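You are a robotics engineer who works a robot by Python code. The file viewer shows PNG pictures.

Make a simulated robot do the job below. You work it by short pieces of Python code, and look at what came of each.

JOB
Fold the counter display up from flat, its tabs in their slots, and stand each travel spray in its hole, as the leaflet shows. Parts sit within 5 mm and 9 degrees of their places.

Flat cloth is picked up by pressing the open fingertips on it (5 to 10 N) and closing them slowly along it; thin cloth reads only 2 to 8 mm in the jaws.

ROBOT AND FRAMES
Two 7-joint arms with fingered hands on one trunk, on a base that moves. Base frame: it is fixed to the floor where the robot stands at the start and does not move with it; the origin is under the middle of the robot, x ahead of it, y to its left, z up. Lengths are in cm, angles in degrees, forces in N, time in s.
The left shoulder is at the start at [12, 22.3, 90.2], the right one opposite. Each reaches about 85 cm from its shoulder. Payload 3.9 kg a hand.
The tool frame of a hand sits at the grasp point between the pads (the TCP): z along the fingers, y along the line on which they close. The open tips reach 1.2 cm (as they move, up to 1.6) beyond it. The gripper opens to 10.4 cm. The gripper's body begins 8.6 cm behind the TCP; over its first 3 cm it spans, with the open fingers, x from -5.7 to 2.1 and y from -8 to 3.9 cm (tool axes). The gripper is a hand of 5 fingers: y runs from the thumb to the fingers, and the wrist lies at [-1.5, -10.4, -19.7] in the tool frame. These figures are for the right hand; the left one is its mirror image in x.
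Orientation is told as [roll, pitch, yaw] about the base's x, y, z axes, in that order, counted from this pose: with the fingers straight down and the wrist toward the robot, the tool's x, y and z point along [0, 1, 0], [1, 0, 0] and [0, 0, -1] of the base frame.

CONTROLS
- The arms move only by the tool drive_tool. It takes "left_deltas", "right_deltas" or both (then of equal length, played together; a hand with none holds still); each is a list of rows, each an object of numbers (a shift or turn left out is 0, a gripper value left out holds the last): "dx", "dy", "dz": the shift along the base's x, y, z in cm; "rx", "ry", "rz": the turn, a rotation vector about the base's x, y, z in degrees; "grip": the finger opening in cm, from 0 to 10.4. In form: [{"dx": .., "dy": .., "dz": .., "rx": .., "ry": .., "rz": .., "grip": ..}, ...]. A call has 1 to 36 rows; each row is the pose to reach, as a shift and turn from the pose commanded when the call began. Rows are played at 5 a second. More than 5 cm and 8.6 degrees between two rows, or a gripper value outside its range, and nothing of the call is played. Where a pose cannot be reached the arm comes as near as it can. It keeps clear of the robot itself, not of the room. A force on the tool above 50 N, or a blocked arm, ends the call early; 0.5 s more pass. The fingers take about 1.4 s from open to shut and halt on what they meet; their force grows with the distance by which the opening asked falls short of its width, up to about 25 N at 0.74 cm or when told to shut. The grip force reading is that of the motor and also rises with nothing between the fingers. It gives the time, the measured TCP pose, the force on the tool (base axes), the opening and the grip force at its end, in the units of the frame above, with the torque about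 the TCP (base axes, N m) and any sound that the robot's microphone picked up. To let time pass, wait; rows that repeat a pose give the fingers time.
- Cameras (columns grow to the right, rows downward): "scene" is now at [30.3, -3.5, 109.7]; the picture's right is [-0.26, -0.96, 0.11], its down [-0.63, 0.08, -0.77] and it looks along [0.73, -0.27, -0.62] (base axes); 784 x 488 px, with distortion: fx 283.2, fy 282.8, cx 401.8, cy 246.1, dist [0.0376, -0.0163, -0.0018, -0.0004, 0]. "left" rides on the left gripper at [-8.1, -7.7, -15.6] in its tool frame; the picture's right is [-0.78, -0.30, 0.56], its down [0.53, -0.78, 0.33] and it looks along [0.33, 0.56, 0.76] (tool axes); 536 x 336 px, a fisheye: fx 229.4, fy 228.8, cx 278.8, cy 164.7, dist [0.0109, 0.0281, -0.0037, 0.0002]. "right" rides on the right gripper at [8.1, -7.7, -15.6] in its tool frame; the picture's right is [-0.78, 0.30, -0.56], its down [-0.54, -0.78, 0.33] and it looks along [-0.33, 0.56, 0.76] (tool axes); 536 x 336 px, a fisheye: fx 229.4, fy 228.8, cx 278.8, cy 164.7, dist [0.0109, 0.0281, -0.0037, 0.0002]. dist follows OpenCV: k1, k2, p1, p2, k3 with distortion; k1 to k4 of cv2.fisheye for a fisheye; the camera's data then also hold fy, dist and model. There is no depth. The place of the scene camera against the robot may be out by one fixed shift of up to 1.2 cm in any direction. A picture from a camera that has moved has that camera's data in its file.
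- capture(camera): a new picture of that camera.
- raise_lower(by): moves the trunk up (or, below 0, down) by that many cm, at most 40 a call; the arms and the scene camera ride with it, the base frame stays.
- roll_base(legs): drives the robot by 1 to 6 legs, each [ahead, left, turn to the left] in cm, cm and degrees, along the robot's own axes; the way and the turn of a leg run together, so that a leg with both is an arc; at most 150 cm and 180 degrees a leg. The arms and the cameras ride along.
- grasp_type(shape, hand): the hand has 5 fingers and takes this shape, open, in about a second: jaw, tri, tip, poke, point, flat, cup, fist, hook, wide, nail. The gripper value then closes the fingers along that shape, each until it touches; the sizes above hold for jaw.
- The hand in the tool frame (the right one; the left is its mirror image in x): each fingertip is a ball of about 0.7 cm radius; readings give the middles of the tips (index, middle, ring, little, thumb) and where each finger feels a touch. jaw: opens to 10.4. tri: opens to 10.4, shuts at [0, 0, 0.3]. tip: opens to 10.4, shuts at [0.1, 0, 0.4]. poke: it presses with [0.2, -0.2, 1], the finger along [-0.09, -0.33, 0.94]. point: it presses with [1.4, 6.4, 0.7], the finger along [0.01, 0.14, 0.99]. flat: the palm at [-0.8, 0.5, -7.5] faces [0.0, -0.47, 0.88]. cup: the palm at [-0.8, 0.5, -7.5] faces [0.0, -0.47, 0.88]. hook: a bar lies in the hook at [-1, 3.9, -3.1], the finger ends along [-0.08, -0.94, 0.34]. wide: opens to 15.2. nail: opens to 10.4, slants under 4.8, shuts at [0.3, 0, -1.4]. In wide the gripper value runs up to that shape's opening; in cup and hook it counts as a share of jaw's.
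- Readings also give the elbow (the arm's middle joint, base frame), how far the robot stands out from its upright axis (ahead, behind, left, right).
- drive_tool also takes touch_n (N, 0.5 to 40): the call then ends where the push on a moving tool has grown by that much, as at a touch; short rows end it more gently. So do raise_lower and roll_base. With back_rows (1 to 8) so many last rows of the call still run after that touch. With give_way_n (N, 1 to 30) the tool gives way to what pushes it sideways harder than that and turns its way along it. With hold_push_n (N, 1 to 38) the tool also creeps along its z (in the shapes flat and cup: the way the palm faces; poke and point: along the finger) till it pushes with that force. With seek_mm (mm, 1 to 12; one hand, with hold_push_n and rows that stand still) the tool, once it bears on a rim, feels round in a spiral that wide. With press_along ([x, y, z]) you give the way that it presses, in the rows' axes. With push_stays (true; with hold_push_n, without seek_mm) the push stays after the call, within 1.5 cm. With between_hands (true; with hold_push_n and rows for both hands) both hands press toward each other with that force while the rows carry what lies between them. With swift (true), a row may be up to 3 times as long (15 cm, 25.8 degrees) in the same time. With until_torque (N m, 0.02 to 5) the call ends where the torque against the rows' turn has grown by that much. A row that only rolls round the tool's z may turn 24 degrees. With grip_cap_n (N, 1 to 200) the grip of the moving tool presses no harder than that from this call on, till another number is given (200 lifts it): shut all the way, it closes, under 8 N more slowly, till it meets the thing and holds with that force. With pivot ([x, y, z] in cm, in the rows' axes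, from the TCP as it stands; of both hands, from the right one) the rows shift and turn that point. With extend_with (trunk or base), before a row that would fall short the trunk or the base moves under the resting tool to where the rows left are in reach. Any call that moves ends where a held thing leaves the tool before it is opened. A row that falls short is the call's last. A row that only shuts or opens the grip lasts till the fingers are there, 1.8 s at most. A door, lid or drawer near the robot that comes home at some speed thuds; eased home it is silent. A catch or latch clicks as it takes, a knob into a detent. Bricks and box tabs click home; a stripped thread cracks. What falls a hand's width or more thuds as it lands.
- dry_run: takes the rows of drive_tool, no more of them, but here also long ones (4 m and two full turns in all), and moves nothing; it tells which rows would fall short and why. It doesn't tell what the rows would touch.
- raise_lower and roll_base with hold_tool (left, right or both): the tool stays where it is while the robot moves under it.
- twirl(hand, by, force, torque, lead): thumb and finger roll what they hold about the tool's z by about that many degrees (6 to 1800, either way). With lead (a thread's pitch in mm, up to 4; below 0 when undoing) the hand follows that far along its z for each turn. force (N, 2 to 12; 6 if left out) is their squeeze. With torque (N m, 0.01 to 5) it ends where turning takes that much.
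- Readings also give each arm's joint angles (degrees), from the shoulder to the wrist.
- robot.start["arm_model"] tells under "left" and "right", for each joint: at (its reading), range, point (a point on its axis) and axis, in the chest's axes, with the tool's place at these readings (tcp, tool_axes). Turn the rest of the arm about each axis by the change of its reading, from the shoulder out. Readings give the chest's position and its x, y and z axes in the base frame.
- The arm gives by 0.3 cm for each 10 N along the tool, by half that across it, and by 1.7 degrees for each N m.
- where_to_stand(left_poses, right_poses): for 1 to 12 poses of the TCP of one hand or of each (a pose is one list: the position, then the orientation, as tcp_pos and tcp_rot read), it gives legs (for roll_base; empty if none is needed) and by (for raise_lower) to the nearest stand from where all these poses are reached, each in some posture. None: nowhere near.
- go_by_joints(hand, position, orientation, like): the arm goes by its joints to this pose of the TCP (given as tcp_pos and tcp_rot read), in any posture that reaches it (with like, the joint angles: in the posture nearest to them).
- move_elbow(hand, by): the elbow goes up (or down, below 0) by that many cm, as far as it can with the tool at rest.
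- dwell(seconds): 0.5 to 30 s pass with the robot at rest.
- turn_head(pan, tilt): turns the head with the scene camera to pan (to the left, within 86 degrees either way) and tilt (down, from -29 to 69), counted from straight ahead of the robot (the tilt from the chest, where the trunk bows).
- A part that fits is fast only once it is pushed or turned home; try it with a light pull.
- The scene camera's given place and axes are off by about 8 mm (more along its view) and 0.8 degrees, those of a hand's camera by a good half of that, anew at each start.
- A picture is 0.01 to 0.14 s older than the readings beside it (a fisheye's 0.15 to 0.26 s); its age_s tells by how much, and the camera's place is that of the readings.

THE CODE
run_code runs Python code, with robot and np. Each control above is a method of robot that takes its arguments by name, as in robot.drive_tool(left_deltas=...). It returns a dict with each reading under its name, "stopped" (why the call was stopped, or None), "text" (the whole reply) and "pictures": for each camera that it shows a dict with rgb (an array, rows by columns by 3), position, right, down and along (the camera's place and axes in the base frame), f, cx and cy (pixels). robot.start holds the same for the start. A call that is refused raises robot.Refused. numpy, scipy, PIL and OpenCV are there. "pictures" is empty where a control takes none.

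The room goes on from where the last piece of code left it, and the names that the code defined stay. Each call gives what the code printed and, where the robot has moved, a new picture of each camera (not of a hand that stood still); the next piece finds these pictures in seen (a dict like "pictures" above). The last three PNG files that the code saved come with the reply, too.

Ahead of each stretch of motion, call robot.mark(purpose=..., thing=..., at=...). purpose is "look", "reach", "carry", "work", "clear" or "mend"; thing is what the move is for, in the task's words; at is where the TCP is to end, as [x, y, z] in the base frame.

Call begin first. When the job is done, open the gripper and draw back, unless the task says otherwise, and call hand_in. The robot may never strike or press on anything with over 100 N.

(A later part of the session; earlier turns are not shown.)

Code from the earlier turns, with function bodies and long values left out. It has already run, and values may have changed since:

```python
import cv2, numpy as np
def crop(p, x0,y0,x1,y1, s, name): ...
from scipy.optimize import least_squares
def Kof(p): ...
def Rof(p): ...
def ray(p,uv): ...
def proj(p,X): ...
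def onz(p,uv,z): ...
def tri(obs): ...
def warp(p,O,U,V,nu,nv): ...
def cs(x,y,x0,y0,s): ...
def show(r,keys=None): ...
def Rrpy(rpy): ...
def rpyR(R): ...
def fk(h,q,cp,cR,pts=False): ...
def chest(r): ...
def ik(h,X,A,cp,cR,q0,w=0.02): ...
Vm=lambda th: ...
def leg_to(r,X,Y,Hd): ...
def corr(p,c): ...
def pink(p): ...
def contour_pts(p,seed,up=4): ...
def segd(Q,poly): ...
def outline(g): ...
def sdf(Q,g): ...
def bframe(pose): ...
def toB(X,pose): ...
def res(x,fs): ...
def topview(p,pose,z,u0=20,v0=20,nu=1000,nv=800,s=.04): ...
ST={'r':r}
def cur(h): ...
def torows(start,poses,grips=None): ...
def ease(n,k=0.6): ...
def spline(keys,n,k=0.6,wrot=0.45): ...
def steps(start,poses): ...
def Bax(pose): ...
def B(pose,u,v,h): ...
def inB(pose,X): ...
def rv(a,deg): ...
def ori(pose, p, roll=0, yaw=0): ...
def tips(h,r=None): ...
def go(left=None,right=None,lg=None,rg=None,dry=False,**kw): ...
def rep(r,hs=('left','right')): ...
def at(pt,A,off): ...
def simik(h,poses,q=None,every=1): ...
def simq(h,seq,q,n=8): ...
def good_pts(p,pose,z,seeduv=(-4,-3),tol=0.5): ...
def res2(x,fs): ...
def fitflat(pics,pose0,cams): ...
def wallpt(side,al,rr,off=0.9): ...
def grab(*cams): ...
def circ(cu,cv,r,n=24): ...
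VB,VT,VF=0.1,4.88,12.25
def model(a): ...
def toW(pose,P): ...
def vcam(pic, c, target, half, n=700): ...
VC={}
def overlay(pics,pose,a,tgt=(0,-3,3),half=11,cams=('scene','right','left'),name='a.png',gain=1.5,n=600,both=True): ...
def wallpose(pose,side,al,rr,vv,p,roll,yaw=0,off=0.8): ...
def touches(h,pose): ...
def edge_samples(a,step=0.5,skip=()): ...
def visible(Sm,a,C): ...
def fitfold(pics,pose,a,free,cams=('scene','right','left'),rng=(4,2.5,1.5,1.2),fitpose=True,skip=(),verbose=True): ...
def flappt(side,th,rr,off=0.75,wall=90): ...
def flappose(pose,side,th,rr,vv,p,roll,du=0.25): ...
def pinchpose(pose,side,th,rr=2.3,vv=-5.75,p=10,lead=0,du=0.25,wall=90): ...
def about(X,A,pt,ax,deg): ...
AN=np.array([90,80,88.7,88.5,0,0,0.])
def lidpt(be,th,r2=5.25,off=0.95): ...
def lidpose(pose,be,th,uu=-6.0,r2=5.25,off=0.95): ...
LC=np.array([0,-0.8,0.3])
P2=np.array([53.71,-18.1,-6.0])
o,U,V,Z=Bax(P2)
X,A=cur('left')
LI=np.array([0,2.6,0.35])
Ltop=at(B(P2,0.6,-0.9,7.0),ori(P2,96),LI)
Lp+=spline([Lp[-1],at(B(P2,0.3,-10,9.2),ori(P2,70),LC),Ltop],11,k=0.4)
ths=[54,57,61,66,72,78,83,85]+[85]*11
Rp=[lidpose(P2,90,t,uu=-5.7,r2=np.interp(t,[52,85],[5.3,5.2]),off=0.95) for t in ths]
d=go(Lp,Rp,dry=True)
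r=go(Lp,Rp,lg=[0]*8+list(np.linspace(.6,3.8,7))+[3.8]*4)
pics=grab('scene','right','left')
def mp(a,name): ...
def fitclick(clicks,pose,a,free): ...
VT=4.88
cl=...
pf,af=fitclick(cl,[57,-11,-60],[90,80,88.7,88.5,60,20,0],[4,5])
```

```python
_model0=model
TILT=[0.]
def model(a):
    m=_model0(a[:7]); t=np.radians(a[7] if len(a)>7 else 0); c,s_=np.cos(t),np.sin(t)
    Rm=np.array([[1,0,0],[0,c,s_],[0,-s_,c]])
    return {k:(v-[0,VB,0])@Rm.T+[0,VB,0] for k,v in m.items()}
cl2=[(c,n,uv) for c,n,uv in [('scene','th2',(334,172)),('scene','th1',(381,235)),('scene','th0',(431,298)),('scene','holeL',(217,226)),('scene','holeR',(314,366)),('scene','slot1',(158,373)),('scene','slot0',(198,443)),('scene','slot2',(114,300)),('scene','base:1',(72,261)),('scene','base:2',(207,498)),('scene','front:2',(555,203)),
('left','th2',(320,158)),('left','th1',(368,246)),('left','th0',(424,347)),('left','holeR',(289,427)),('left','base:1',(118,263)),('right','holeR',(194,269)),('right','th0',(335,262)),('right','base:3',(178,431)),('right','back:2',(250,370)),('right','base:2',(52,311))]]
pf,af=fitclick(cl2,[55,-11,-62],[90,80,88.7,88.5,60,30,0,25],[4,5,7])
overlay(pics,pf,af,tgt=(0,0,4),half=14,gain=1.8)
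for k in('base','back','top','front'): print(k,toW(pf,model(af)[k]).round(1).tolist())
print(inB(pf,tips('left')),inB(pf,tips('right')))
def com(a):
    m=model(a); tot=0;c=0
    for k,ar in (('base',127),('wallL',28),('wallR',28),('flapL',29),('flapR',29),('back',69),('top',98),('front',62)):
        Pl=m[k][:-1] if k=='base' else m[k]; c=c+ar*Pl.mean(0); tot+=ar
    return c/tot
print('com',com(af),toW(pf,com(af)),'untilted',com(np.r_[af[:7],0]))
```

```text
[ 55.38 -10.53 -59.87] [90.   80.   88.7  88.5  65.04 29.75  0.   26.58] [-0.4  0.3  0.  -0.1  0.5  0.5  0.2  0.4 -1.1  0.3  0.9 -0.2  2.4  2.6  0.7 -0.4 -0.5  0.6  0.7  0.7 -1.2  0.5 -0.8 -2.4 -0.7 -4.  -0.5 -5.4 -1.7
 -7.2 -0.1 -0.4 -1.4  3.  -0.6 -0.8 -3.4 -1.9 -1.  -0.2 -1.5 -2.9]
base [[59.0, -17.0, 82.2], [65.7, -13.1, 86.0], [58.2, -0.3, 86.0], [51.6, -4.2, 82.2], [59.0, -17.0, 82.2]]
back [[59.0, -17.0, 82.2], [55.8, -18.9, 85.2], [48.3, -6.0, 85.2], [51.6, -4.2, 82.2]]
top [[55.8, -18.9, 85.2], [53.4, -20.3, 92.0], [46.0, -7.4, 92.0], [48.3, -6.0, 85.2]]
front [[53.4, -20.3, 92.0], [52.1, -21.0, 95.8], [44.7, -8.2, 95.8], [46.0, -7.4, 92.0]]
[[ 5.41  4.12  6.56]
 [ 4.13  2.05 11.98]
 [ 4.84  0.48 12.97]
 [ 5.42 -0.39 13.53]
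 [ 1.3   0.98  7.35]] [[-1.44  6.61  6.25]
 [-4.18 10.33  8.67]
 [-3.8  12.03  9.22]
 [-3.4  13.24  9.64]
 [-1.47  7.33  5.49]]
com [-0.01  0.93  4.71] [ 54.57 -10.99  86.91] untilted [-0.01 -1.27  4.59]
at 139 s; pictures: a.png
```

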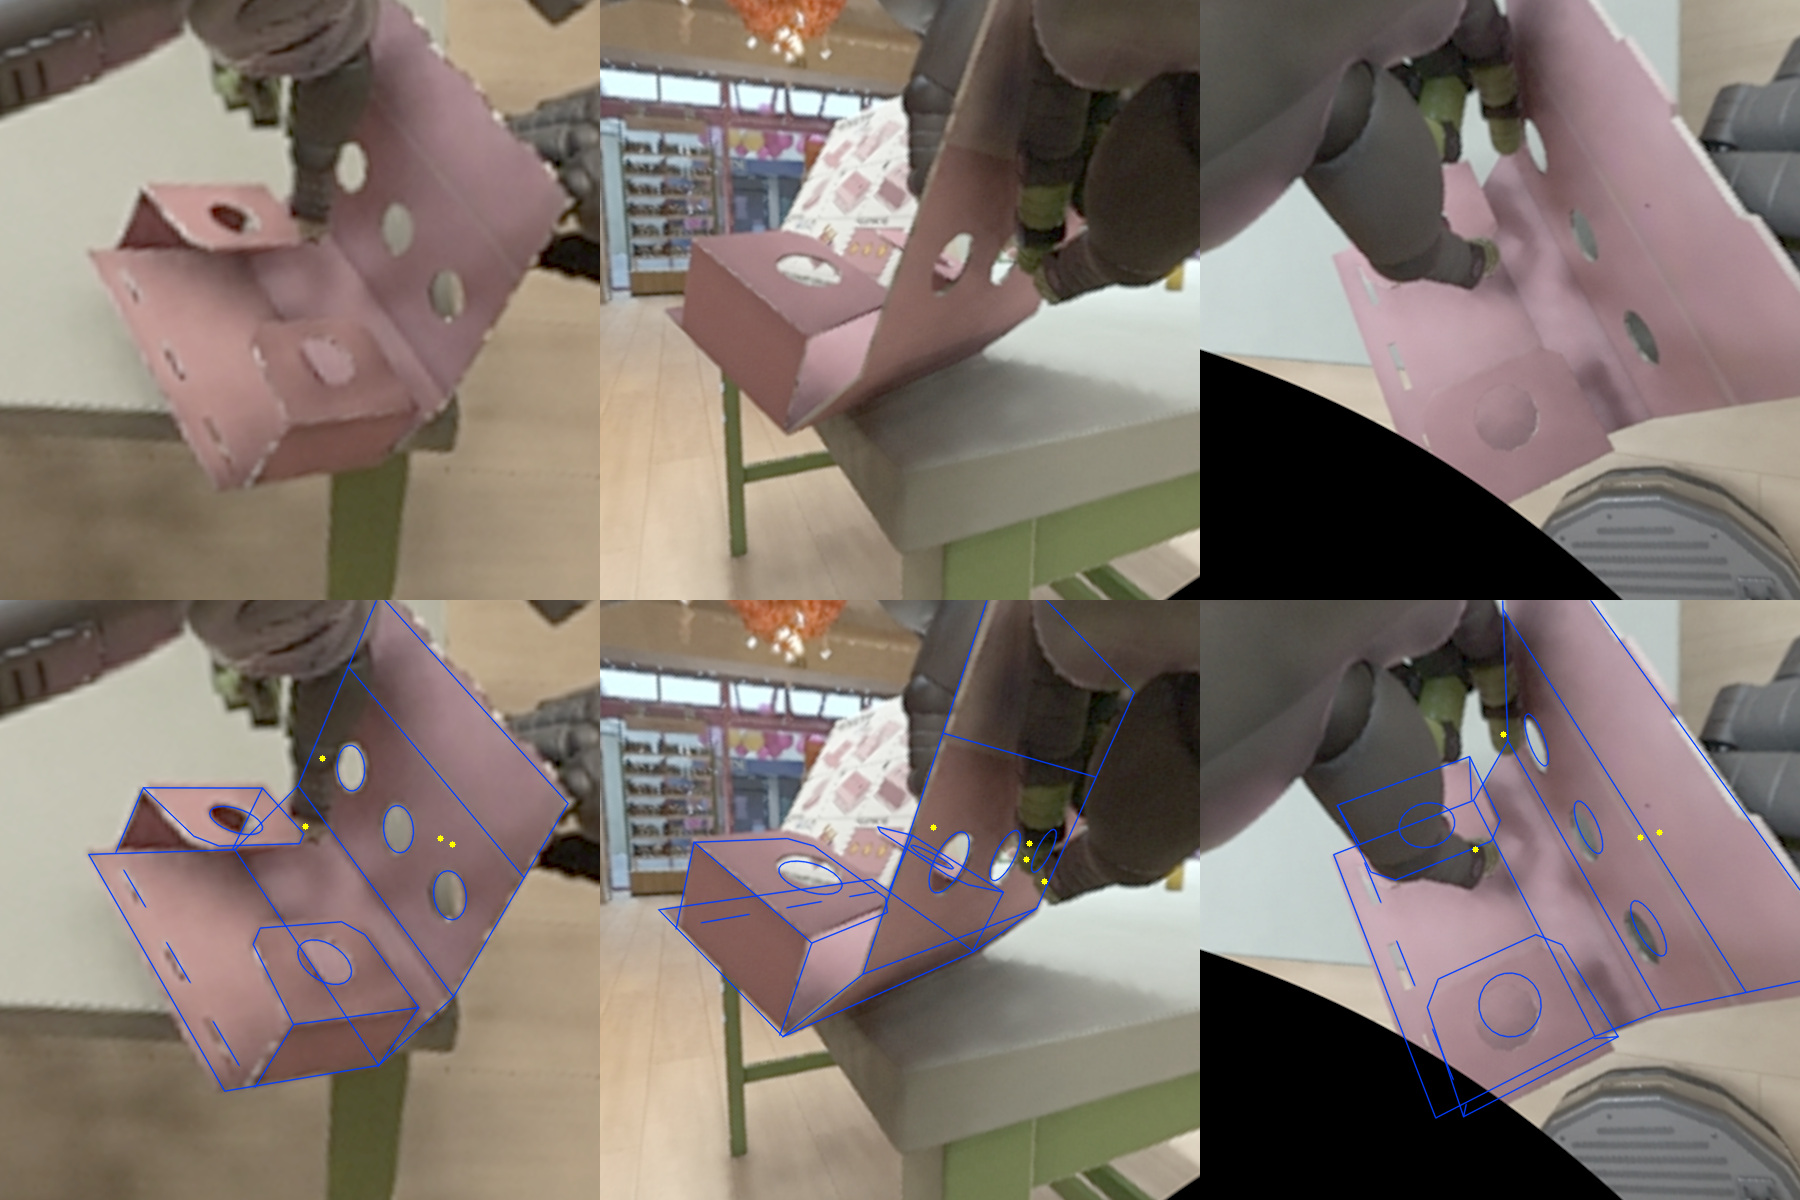

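```python
P3=pf.copy(); A3=af.copy(); o,U,V,Z=Bax(P3)
def tiltpt(u_,v_,h_,t):
    t=np.radians(t); return u_,VB+(v_-VB)*np.cos(t)+h_*np.sin(t),-(v_-VB)*np.sin(t)+h_*np.cos(t)
LC=np.array([0,-0.65,0.28])
AL=ori(P3,42,0,8)
X,A=cur('left')
hov=at(B(P3,*tiltpt(0.9,-7.4,2.6,26.6)),AL,LC); print(inB(P3,hov[0]))
ks=[cur('left'),(X+Z*2.6-V*1.2,A),at(B(P3,1.5,-4,11.5),ori(P3,72,0,32),LC),at(B(P3,0.9,-6.6,8.5),ori(P3,48,0,12),LC),hov]
Lp=spline(ks,18,k=0.6); print(steps(cur('left'),Lp))
down=[at(B(P3,*tiltpt(0.9,-6.6,0.7,t)),AL,LC) for t in(26,18,9,0)]
sh=np.array([2.5,-5.5,0])
d=go(Lp+down+[(down[-1][0]+sh,AL)],None,dry=True)
cp,cR=chest(ST['r']); q=simik('left',Lp+down+[(down[-1][0]+sh,AL)],every=4)
print(B(P3,0.9,-6.6,0))
# clearance of the open/closing tips over the tilted flaps on the way
for (Xp,Ap),g in list(zip(Lp,[3.8,3.8,3.8,3.2,2.4,1.6,.8,0]+[0]*10))[::2]:
    print(inB(P3,Xp+Ap@[0,g/2+.6,.35]),inB(P3,Xp+Ap@[0,-g/2-.6,.35]),inB(P3,Xp+Ap@[1,4.5,-4.5]))
print(model(A3)['flapL'])
```

```text
[ 0.93 -5.22  6.35]
(np.float64(1.3571684168055294), np.float64(5.563807769336666))
every row is in reach
left fingertips at the last pose, as now bent (base frame): [[62.2, -14.8, 85.2], [67.3, -11.9, 86.4], [69.0, -12.6, 86.7], [70.1, -13.2, 87.0], [65.0, -12.6, 81.3]]
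3 [ 85.  16. -80.  92.  53. -76.  56.] 0.0 [ 86.48  10.53 109.18]
7 [ 81.  30. -80. 110.  43. -62.  52.] 0.0 [ 93.52  15.04 107.28]
11 [ 71.  44. -79. 117.  34. -33.  44.] 0.0 [ 99.01  21.7  104.32]
15 [ 64.  48. -82. 110.  30.  -3.  37.] 0.0 [100.21  24.8  102.18]
19 [ 56.  45. -81. 100.  26.  10.  33.] 0.0 [98.78 25.18 98.92]
[61.54 -7.99 82.19]
[5.38 3.6  7.73] [1.38 0.65 8.28] [ 8.    4.3  12.33]
[5.28 2.5  9.62] [ 1.34 -0.55 10.04] [ 7.79  3.17 14.29]
[ 4.26  0.78 10.78] [ 1.65 -1.7  10.67] [ 6.84  1.76 15.7 ]
[ 3.   -1.27 11.55] [ 1.74 -2.79 11.22] [ 5.53  0.08 16.89]
[ 2.15 -2.94 11.82] [ 1.54 -3.91 11.45] [ 4.19 -1.59 17.63]
[ 1.69 -4.2  11.55] [ 1.23 -5.17 11.02] [ 3.26 -3.44 17.61]
[ 1.31 -5.22 10.67] [ 0.98 -6.15  9.99] [ 2.51 -5.09 16.86]
[ 1.12 -5.64  9.5 ] [ 0.91 -6.52  8.71] [ 2.06 -6.09 15.72]
[ 1.04 -5.    7.52] [ 0.91 -5.82  6.66] [ 1.91 -5.95 13.69]
[[ 7.5   1.84  3.71]
 [ 3.17  1.87  4.55]
 [ 2.3   1.18  5.07]
 [ 2.3  -2.93  7.13]
 [ 3.17 -3.76  7.37]
 [ 7.5  -4.39  6.83]]
at 141 s; pictures: scene
```

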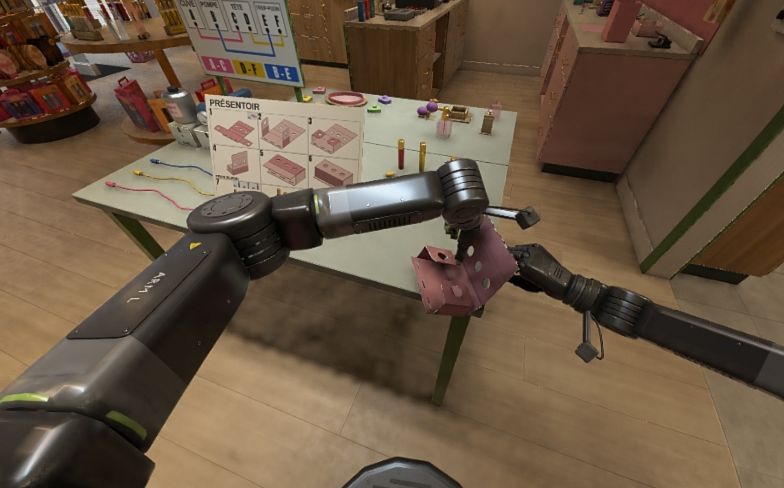

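```python
robot.mark(purpose='mend',thing='counter display: set it flat again',at=[float(a) for a in down[-1][0]])
r=go(Lp,None,lg=[3.8,3.8,3.8,3.2,2.4,1.6,.8,0]+[0]*10); rep(r,['left']); print(inB(P3,tips('left')))
pics=grab('scene','right','left')
overlay(pics,P3,A3,tgt=(0,-2,4),half=12,gain=1.8)
```

```text
t 145.6 stopped: None
>> left joints allow a turn about the tool's z of: [260.0, -100.0]
  left_tcp_pos [60.31, -8.66, 88.57]
  left_tcp_rot [-0.2, -48.4, -142.1]
  left_ft_force [-0.7, 0.2, 0.2]
  left_moment [0.03, -0.01, -0.02]
  left_width 0.0
  left_grip_force 7.9
  left_shape tip
  left_fingertips [[-0.24, 0.37, 0.33], [0.94, -0.41, -5.66], [2.52, -0.59, -6.29], [3.6, -0.65, -6.88], [0.14, -0.65, 0.33]]
  left_joint angles [59.2, 46.1, -81.2, 104.0, 26.8, 6.8, 35.5]
  left_elbow [99.29, 24.91, 100.45]
[[  0.69  -4.69   6.44]
 [  1.2   -9.8    9.83]
 [  2.69 -10.59  10.11]
 [  3.7  -11.21  10.45]
 [  0.97  -5.41   5.67]]
at 146 s; pictures: scene, left, a.png
```

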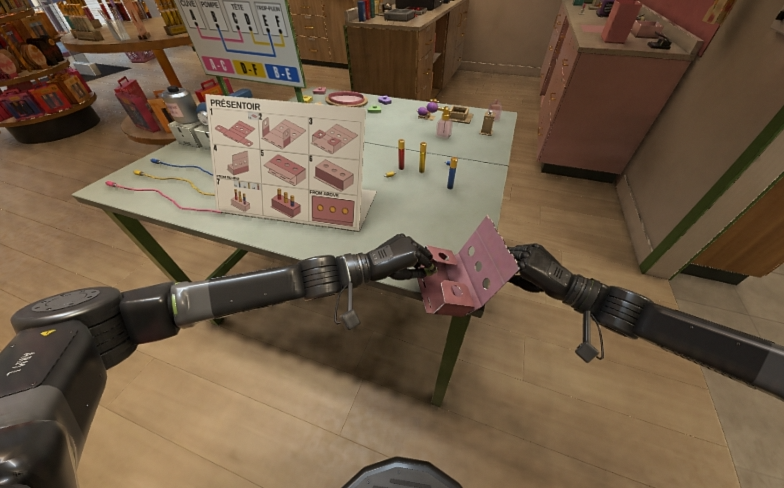

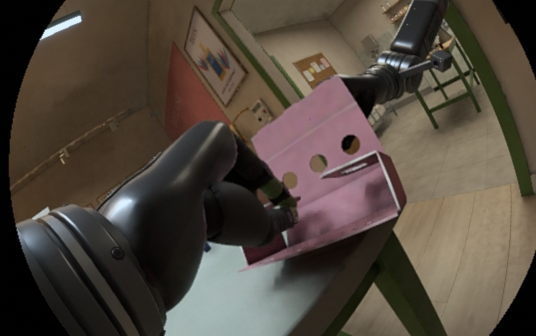

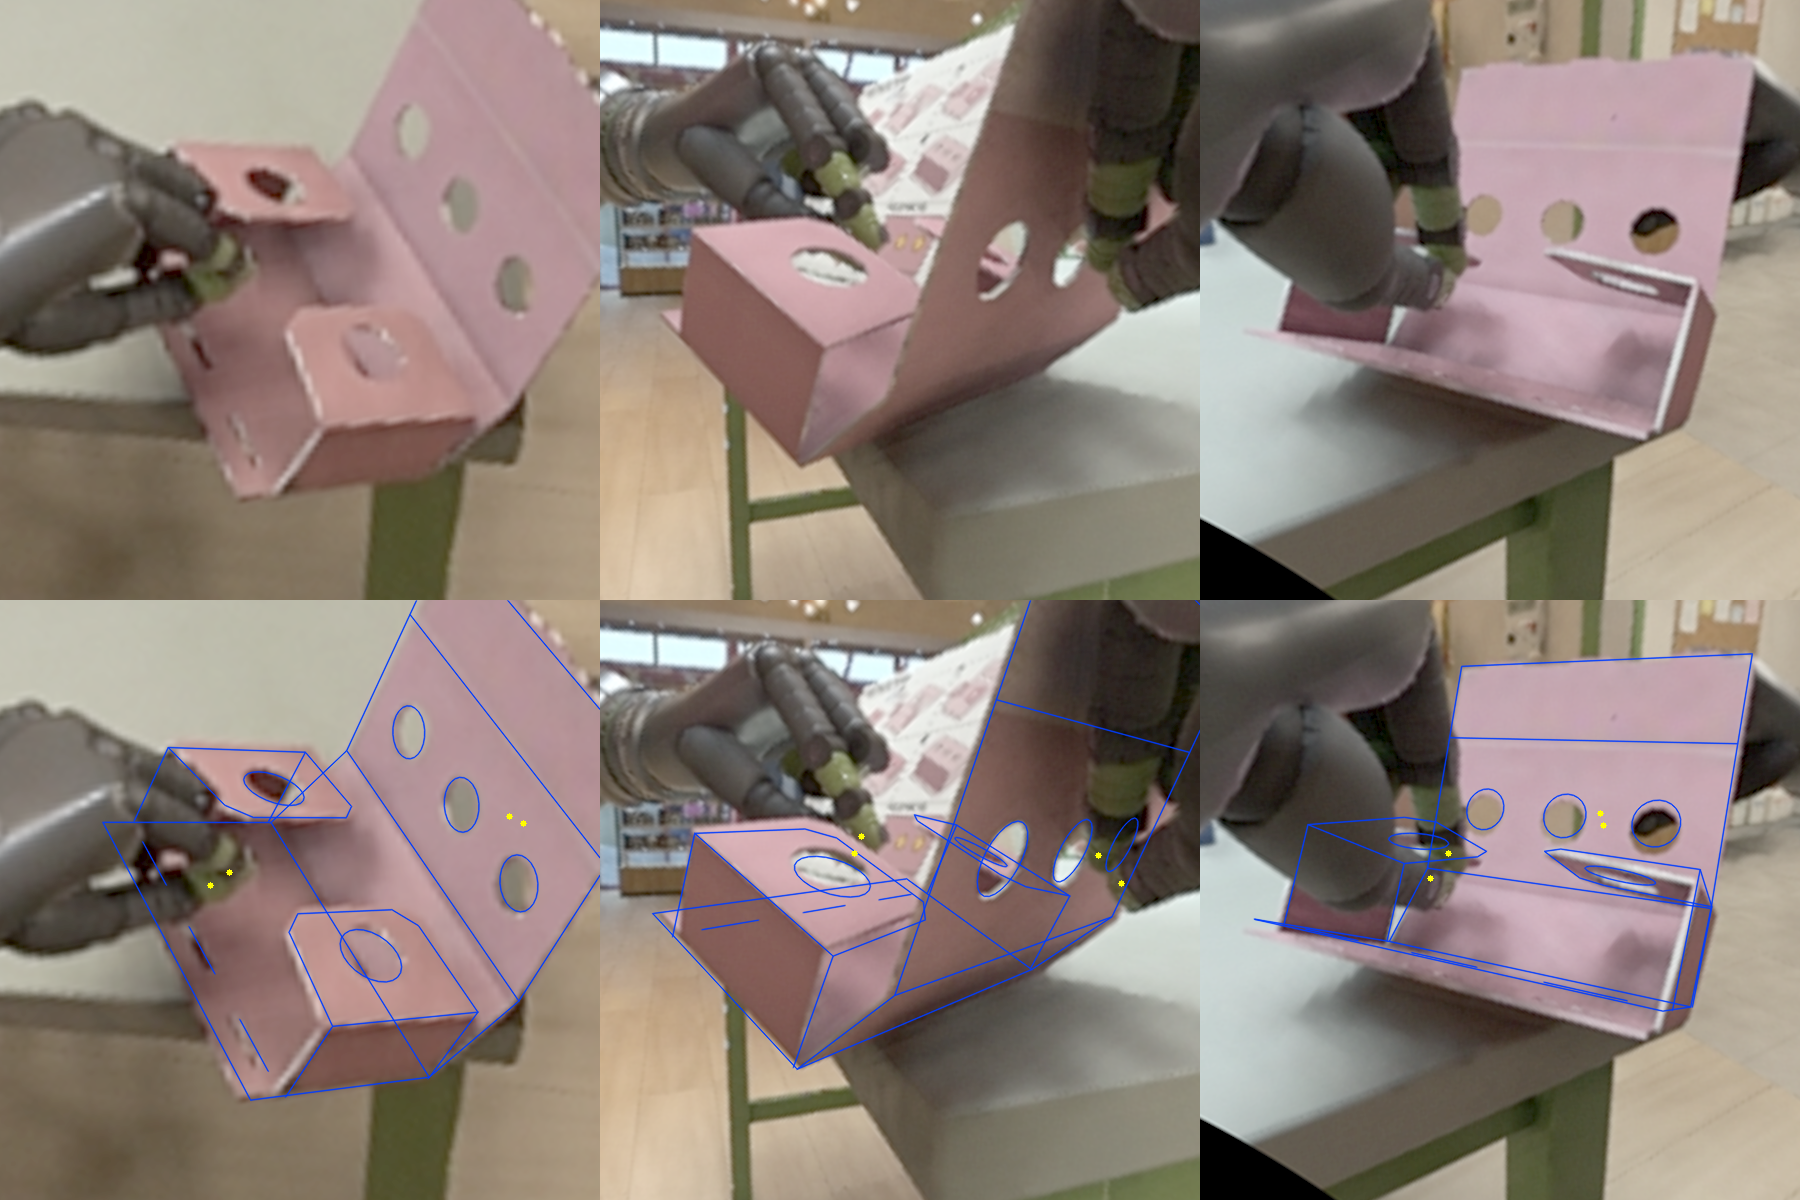

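```python
down=[at(B(P3,*tiltpt(1.0,-6.3,0.7,t)),AL,LC) for t in(28,22,15,8,2)]
down=spline([cur('left'),down[0]],2,k=0)[:1]+down+[at(B(P3,1.0,-6.25,0.5),AL,LC)]
r=go(down,None,touch_n=2.5); rep(r,['left']); print(inB(P3,tips('left')))
pics=grab('scene','right','left')
pf,af=fitfold(pics,P3,np.r_[A3[:7],0],[4,5],('scene','left','right'),rng=(6,4,2.5,1.5))
overlay(pics,pf,af,tgt=(0,-2,4),half=12,gain=1.8)
print(tips('left')[4])
```

```text
t 150.7 stopped: stopped in row 7 (left hand): the force on the tool changed by as much as was asked; the commanded pose now lies on the row's line, as far along as the tool got
>> left joints allow a turn about the tool's z of: [260.0, -90.0]
>> stopped in row 7 (left hand): the force on the tool changed by as much as was asked; the commanded pose now lies on the row's line, as far along as the tool got
  left_tcp_pos [60.93, -8.37, 83.92]
  left_tcp_rot [0.0, -47.7, -141.4]
  left_ft_force [0.2, -0.2, 1.1]
  left_moment [0.02, 0.02, -0.02]
  left_width 0.0
  left_grip_force 7.9
  left_shape tip
  left_fingertips [[-0.24, 0.37, 0.33], [0.92, -0.44, -4.75], [2.53, -0.74, -5.55], [3.65, -0.77, -6.19], [0.24, -0.68, 0.42]]
  left_joint angles [53.8, 44.8, -80.6, 99.0, 24.9, 10.9, 32.7]
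  left_elbow [98.6, 25.58, 97.96]
[[  0.76  -5.36   1.78]
 [  1.27  -9.79   4.6 ]
 [  2.75 -10.81   4.92]
 [  3.78 -11.47   5.32]
 [  1.14  -6.07   0.94]]
('scene', 'left', 'right') pose [ 55.73 -10.51 -61.71] ang [90.  80.  88.7 88.5 60.3 32.5  0.   0. ] n [117, 62, 94] med 0.35
[61.19 -8.47 83.13]
at 151 s; pictures: scene, left, a.png
```

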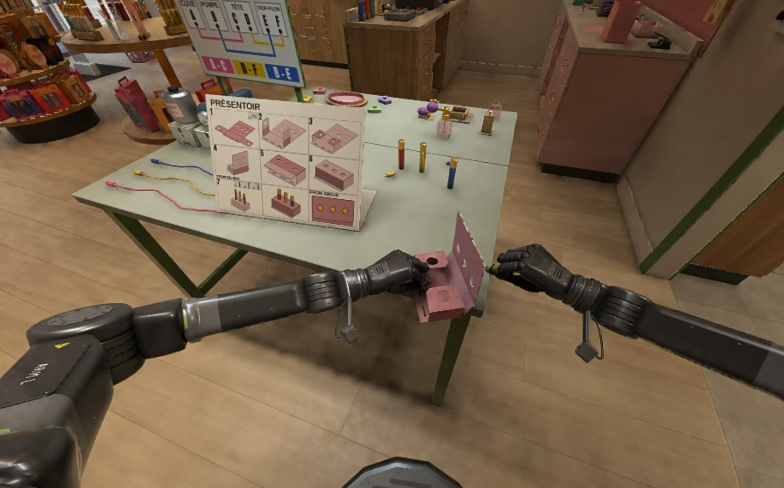

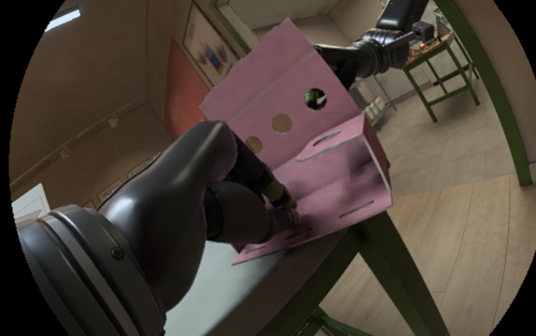

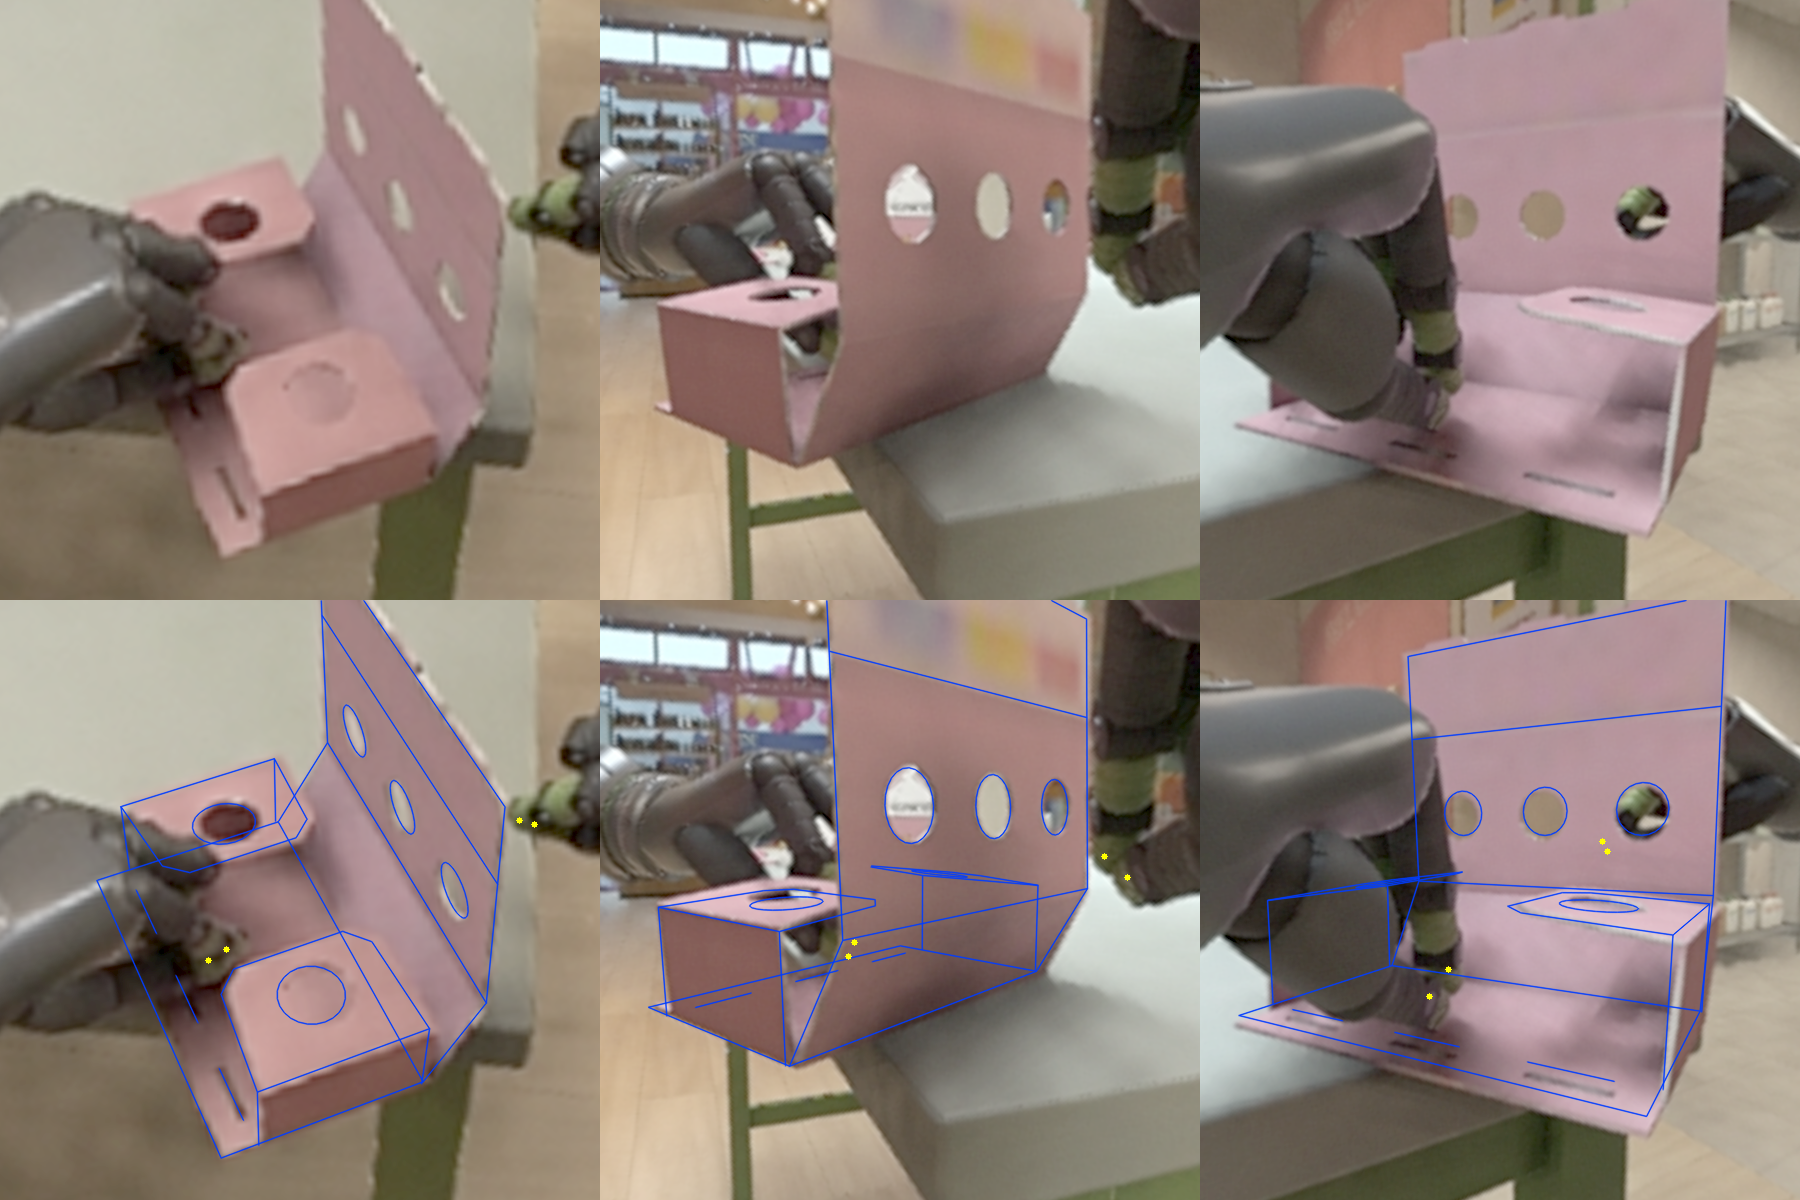

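```python
P3=pf.copy(); A3=af.copy()
X,A=cur('left'); sh=np.array([0.6,-2.2,0])
robot.mark(purpose='mend',thing='counter display: draw it back from the table edge',at=[63.4,-15,83.8])
r=go([(X+sh*t,A) for t in(0,0,0,.15,.45,.8,1)],hold_push_n=5,press_along=[0,0,-1],push_stays=True); rep(r,['left'])
pics=grab('scene','right','left')
pf,af=fitfold(pics,P3+[.5,-1.8,0],A3,[4,5],('scene','left','right'),rng=(8,5,2.5,1.5))
overlay(pics,pf,af,tgt=(0,-2,4),half=12,gain=1.8,both=False)
print(inB(pf,tips('left'))[4])
```

```text
t 152.9 stopped: None
>> left joints allow a turn about the tool's z of: [260.0, -90.0]
  left_tcp_pos [61.66, -10.51, 83.51]
  left_tcp_rot [0.0, -47.8, -141.5]
  left_ft_force [-0.3, 0.5, 2.3]
  left_still pressing with 5
  left_moment [0.0, 0.02, 0.0]
  left_width 0.0
  left_grip_force 7.7
  left_shape tip
  left_fingertips [[-0.08, 0.51, 0.5], [0.85, -0.39, -5.29], [2.47, -0.73, -6.01], [3.58, -0.82, -6.69], [0.21, -0.45, 0.27]]
  left_joint angles [57.3, 42.7, -83.7, 93.4, 24.6, 14.3, 35.3]
  left_elbow [97.91, 23.88, 98.69]
('scene', 'left', 'right') pose [ 56.14 -11.9  -64.01] ang [90.  80.  88.7 88.5 58.  34.6  0.   0. ] n [116, 81, 75] med 0.28
[ 1.35 -5.72  0.8 ]
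at 153 s; pictures: scene, left, a.png
```

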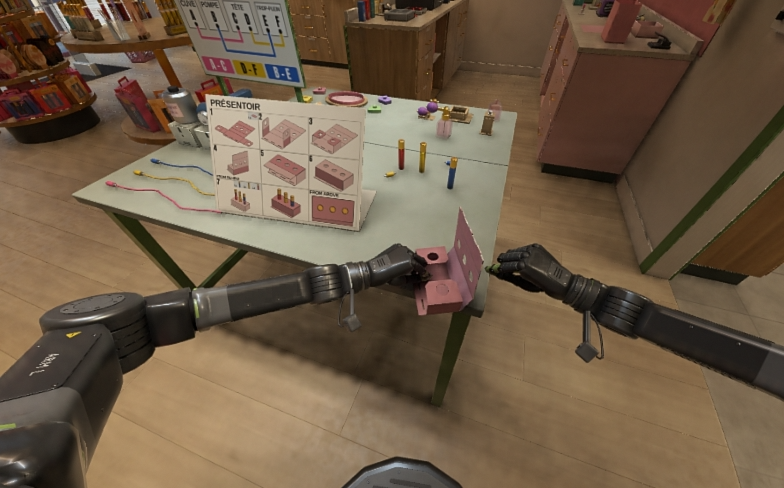

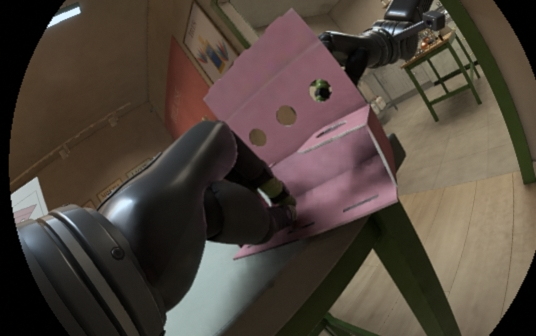

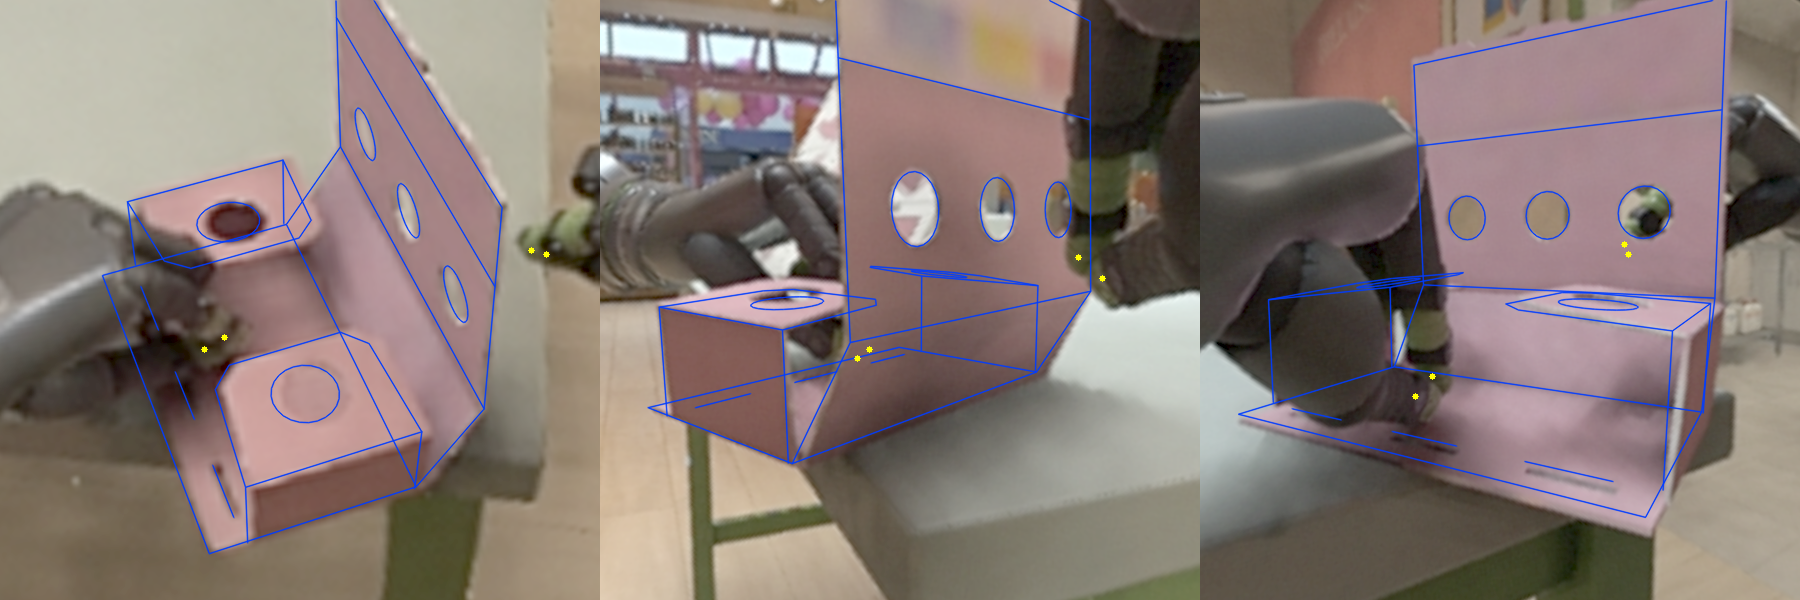

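```python
P3=pf.copy(); A3=af.copy()
X,A=cur('left'); T0=X+A@LC; sh=np.array([1.8,-4.8,0]); ax=A[:,0]*-1
ax=np.cross([0,0,1.],A[:,2]); ax/=np.linalg.norm(ax)
Lp=[at(T0+sh*t,rv(ax,-6.5*t)@A,LC) for t in ease(9,.8)]
print(rpyR(Lp[-1][1]))
r=go(Lp+[Lp[-1]]*2,hold_push_n=5,press_along=[0,0,-1],push_stays=True); rep(r,['left'])
pics=grab('scene','right','left')
pf,af=fitfold(pics,P3+[1.5,-3.8,-5],A3,[4,5],('scene','left','right'),rng=(10,7,4,2.5,1.5))
overlay(pics,pf,af,tgt=(0,-3,4),half=12,gain=1.8)
print(inB(pf,tips('left'))[4],inB(pf,tips('right'))[[0,4]])
```

```text
[   0.   -54.3 -141.5]
t 157.9 stopped: None
>> left joints allow a turn about the tool's z of: [250.0, -80.0]
  left_tcp_pos [63.62, -15.37, 83.29]
  left_tcp_rot [-0.5, -54.1, -141.4]
  left_ft_force [-0.8, 0.3, 3.8]
  left_mean force [-0.51, 0.83, 3.61]
  left_still pressing with 5
  left_moment [-0.01, 0.07, 0.03]
  left_width 0.0
  left_grip_force 8.4
  left_shape tip
  left_fingertips [[-0.36, 0.6, 0.57], [0.97, -0.29, -5.58], [2.44, -0.49, -6.36], [3.7, -0.66, -6.82], [0.15, -0.2, 0.1]]
  left_joint angles [58.8, 37.1, -84.4, 77.4, 23.6, 28.8, 38.6]
  left_elbow [95.49, 21.49, 98.22]
('scene', 'left', 'right') pose [ 57.07 -14.98 -67.85] ang [90.  80.  88.7 88.5 59.  33.9  0.   0. ] n [98, 80, 71] med 0.4
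[ 2.97 -6.    0.88] [[-5.27  6.61  6.25]
 [-5.23  7.33  5.72]]
at 158 s; pictures: scene, left, a.png
```

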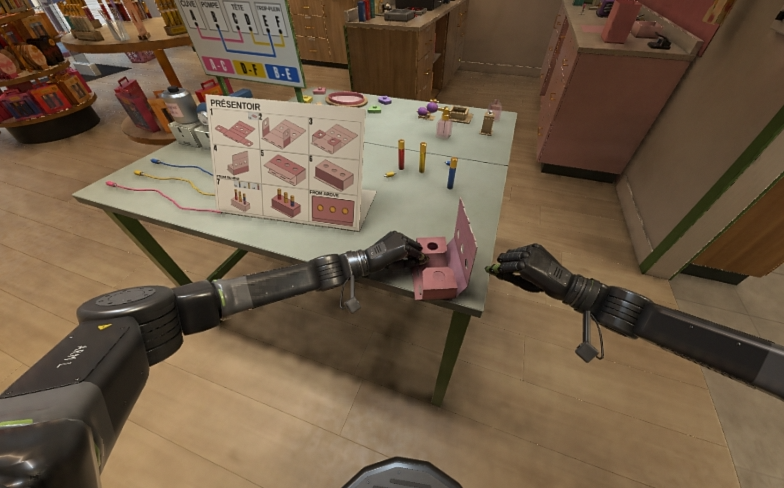

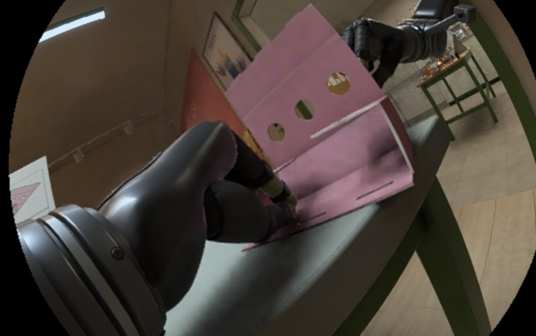

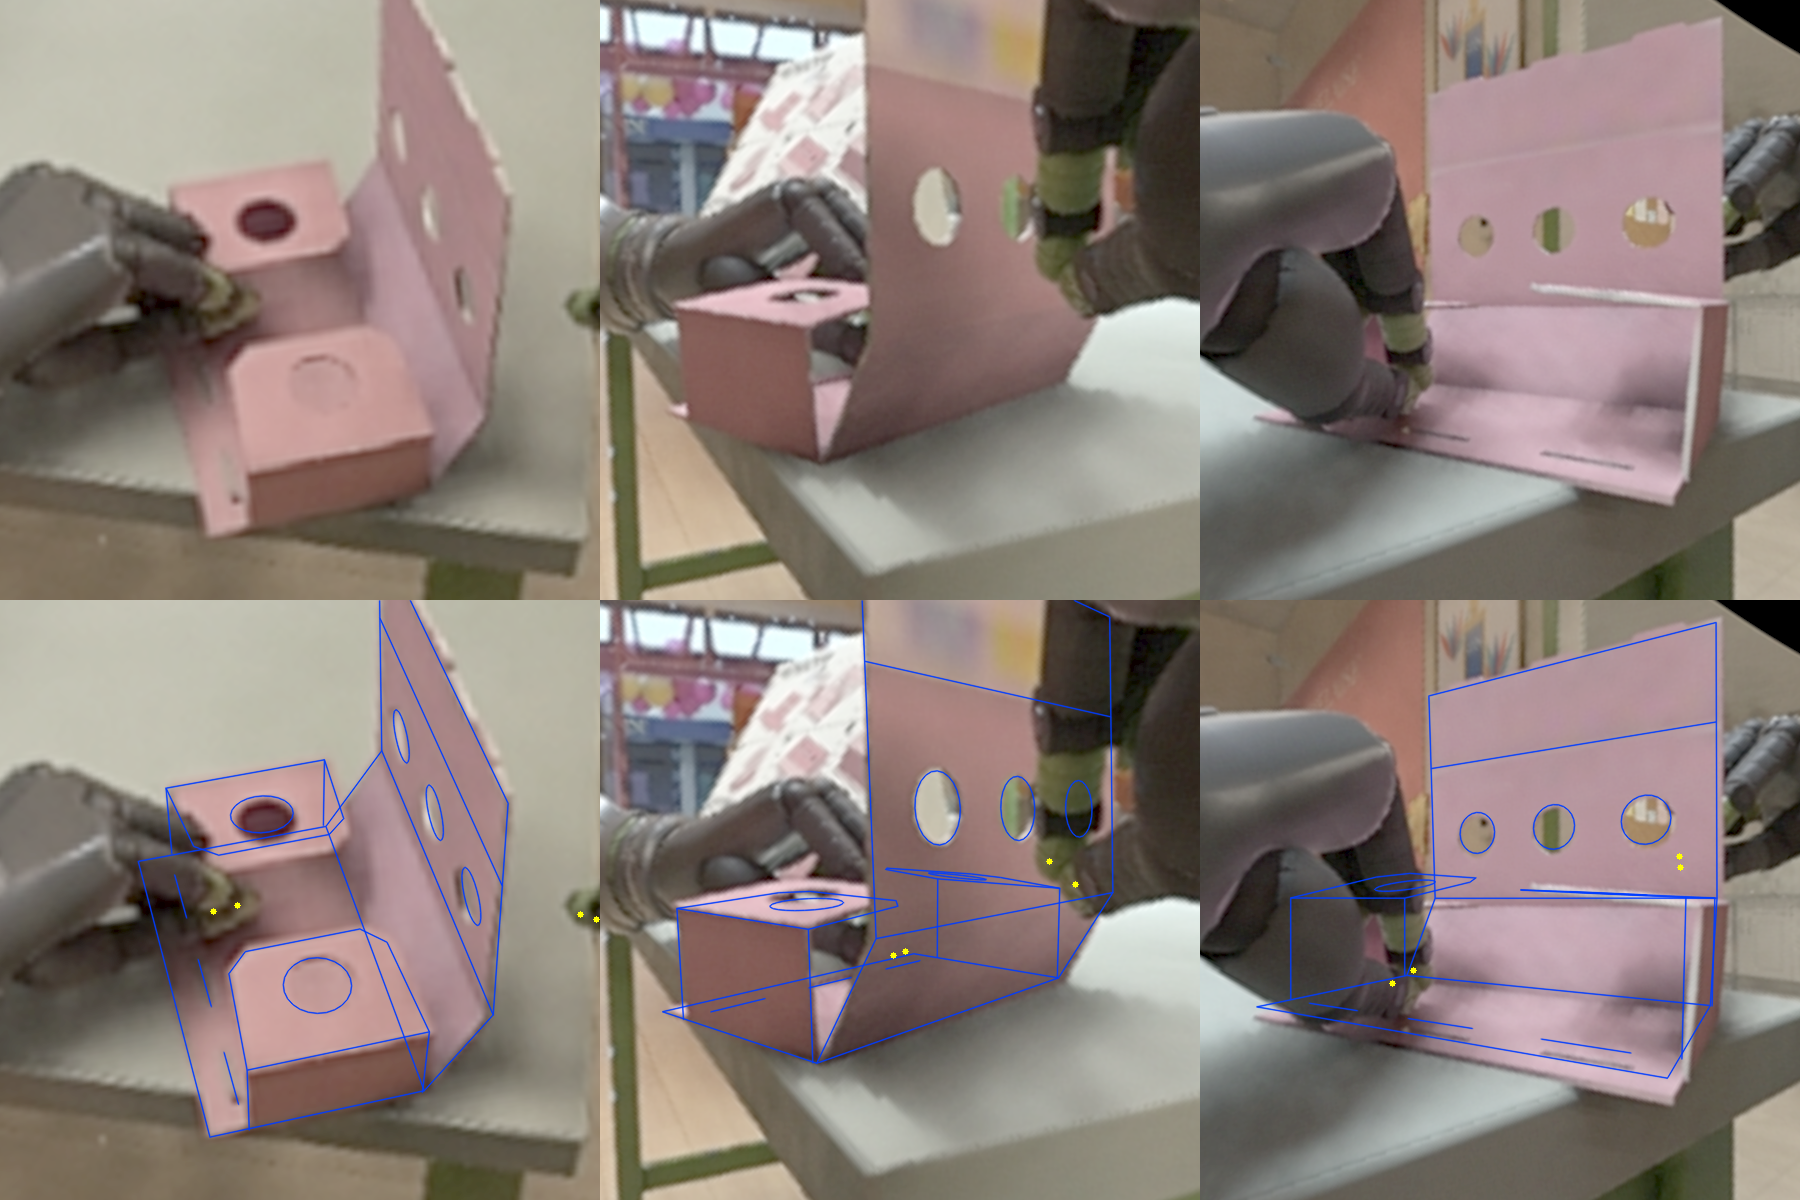

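```python
P4=pf.copy(); o,U,V,Z=Bax(P4); HB=4.55
RI=np.array([0,3.7,0.35])
def lid2(pose,be,th,p,yaw,uu=1.8,r2=5.4,off=0.85):
    v_,h_=lidpt(be,th,r2,off); return at(B(pose,uu,v_,h_),ori(pose,p,0,yaw),RI)
pre=lid2(P4,59,34,40,158,off=2.2)
keys=[(59,34,40,158),(70,38,44,160),(80,43,48,163),(89,50,52,166),(90,57,55,168),(90,64,58,170)]
Rp=spline([cur('right'),pre],8,k=0.3)+spline([pre]+[lid2(P4,*k_) for k_ in keys],13,k=0.4)
print(steps(cur('right'),Rp)); fin=[lid2(P4,90,78,65,173),lid2(P4,90,92,72,175)]
d=go(None,Rp+fin,dry=True); q=simik('right',Rp+fin,every=4)
for X_,A_ in Rp[6::2]: print(inB(P4,X_+A_@RI),inB(P4,X_+A_@[0,-3.7,.3]))
```

```text
(np.float64(0.9562275653476991), np.float64(2.6402510315813545))
every row is in reach
right fingertips at the last pose, as now bent (base frame): [[59.5, -15.4, 86.4], [57.5, -17.1, 92.1], [57.5, -18.8, 92.7], [57.7, -20.0, 93.2], [58.9, -16.1, 86.2]]
3 [  76.   50. -102.   80.   21.   45.   47.] 0.0 [ 10.49   6.93 106.38]
7 [  81.   39. -107.   63.   17.   58.   60.] 0.0 [ 15.59   3.55 107.28]
11 [  84.   38. -109.   66.   15.   53.   62.] 0.0 [ 16.52   2.86 108.49]
15 [  89.   32. -114.   65.   10.   52.   68.] 0.0 [ 19.69   1.34 110.58]
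19 [  92.   27. -118.   61.    7.   54.   72.] 0.0 [ 22.47   0.46 111.93]
[1.19 4.41 9.37] [-0.62  8.8   3.7 ]
[1.8  3.76 9.35] [0.   8.21 3.71]
[1.8  2.14 9.44] [0.01 6.75 3.93]
[1.8  0.18 9.62] [0.07 5.17 4.43]
[ 1.8  -1.74  9.4 ] [0.22 3.62 4.56]
[ 1.8  -3.42  8.68] [0.4  2.29 4.19]
[ 1.8  -4.06  8.1 ] [0.57 1.95 3.96]
[ 1.8  -4.38  7.68] [0.71 1.83 3.8 ]
at 160 s; pictures: scene
```

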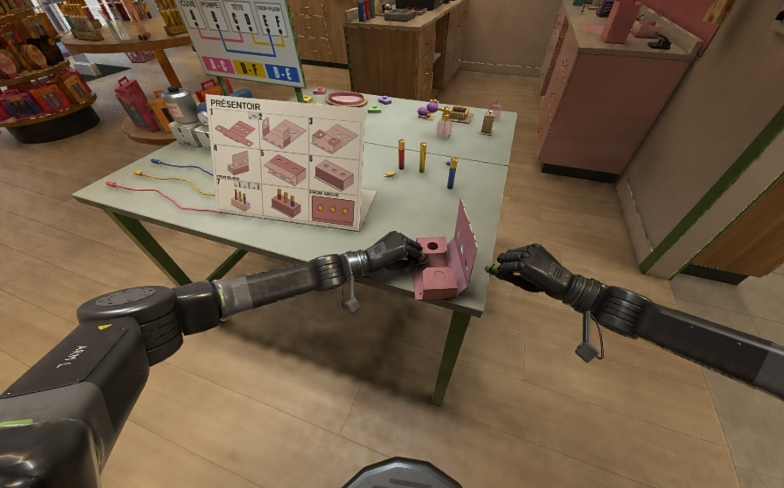

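```python
robot.mark(purpose='work',thing='counter display: fold the back wall up and the top over',at=[float(a) for a in fin[-1][0]])
r=go(None,Rp,rg=list(np.linspace(.8,6,7))+[6]*14); rep(r); print(inB(P4,tips('right'))[[0,4]],touches('right',P4))
pics=grab('scene','right','left')
pf,af=fitfold(pics,P4,[90,84,88.7,88.5,88,58,0,0],[4,5],('scene','left','right'),rng=(7,4,2.5,1.5))
overlay(pics,pf,af,tgt=(0,-4,5),half=11,gain=1.8)
```

```text
t 165.1 stopped: None
>> right joints allow a turn about the tool's z of: [240.0, -50.0]
  left_tcp_pos [63.59, -15.35, 83.29]
  left_tcp_rot [-0.5, -54.2, -141.4]
  left_ft_force [-1.2, 0.0, 5.1]
  left_still pressing with 5
  left_moment [0.01, -0.03, -0.01]
  left_width 0.0
  left_grip_force 7.4
  left_shape tip
  left_fingertips [[-0.11, 0.6, 0.54], [0.98, -0.16, -5.65], [2.44, -0.49, -6.36], [3.62, -0.56, -6.91], [0.26, -0.2, 0.16]]
  left_joint angles [58.7, 37.1, -84.3, 77.5, 23.6, 28.8, 38.5]
  left_elbow [95.87, 22.05, 98.14]
  right_tcp_pos [58.56, -15.73, 88.26]
  right_tcp_rot [-0.1, -32.3, 12.1]
  right_ft_force [-0.8, -0.2, 1.2]
  right_moment [0.05, -0.04, 0.0]
  right_width 6.1
  right_grip_force 0.0
  right_shape tip
  right_fingertips [[0.07, 3.67, 0.37], [-0.94, -0.42, -4.66], [-2.52, -0.74, -5.49], [-3.62, -0.74, -6.23], [0.07, -3.79, 0.28]]
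  right_touch [[0.32, 4.15, 1.15], None, None, None, None]
  right_joint angles [92.3, 26.5, -116.9, 61.7, 4.2, 54.0, 73.5]
  right_elbow [22.56, 0.26, 112.07]
[[ 1.77 -4.36  7.72]
 [ 0.66  1.9   3.81]] [array([ 1.67, -5.21,  7.31]), None, None, None, None]
('scene', 'left', 'right') pose [ 56.85 -14.94 -69.77] ang [90.  84.  88.7 88.5 91.7 61.1  0.   0. ] n [26, 15, 7] med 0.19
at 165 s; pictures: scene, right, a.png
```

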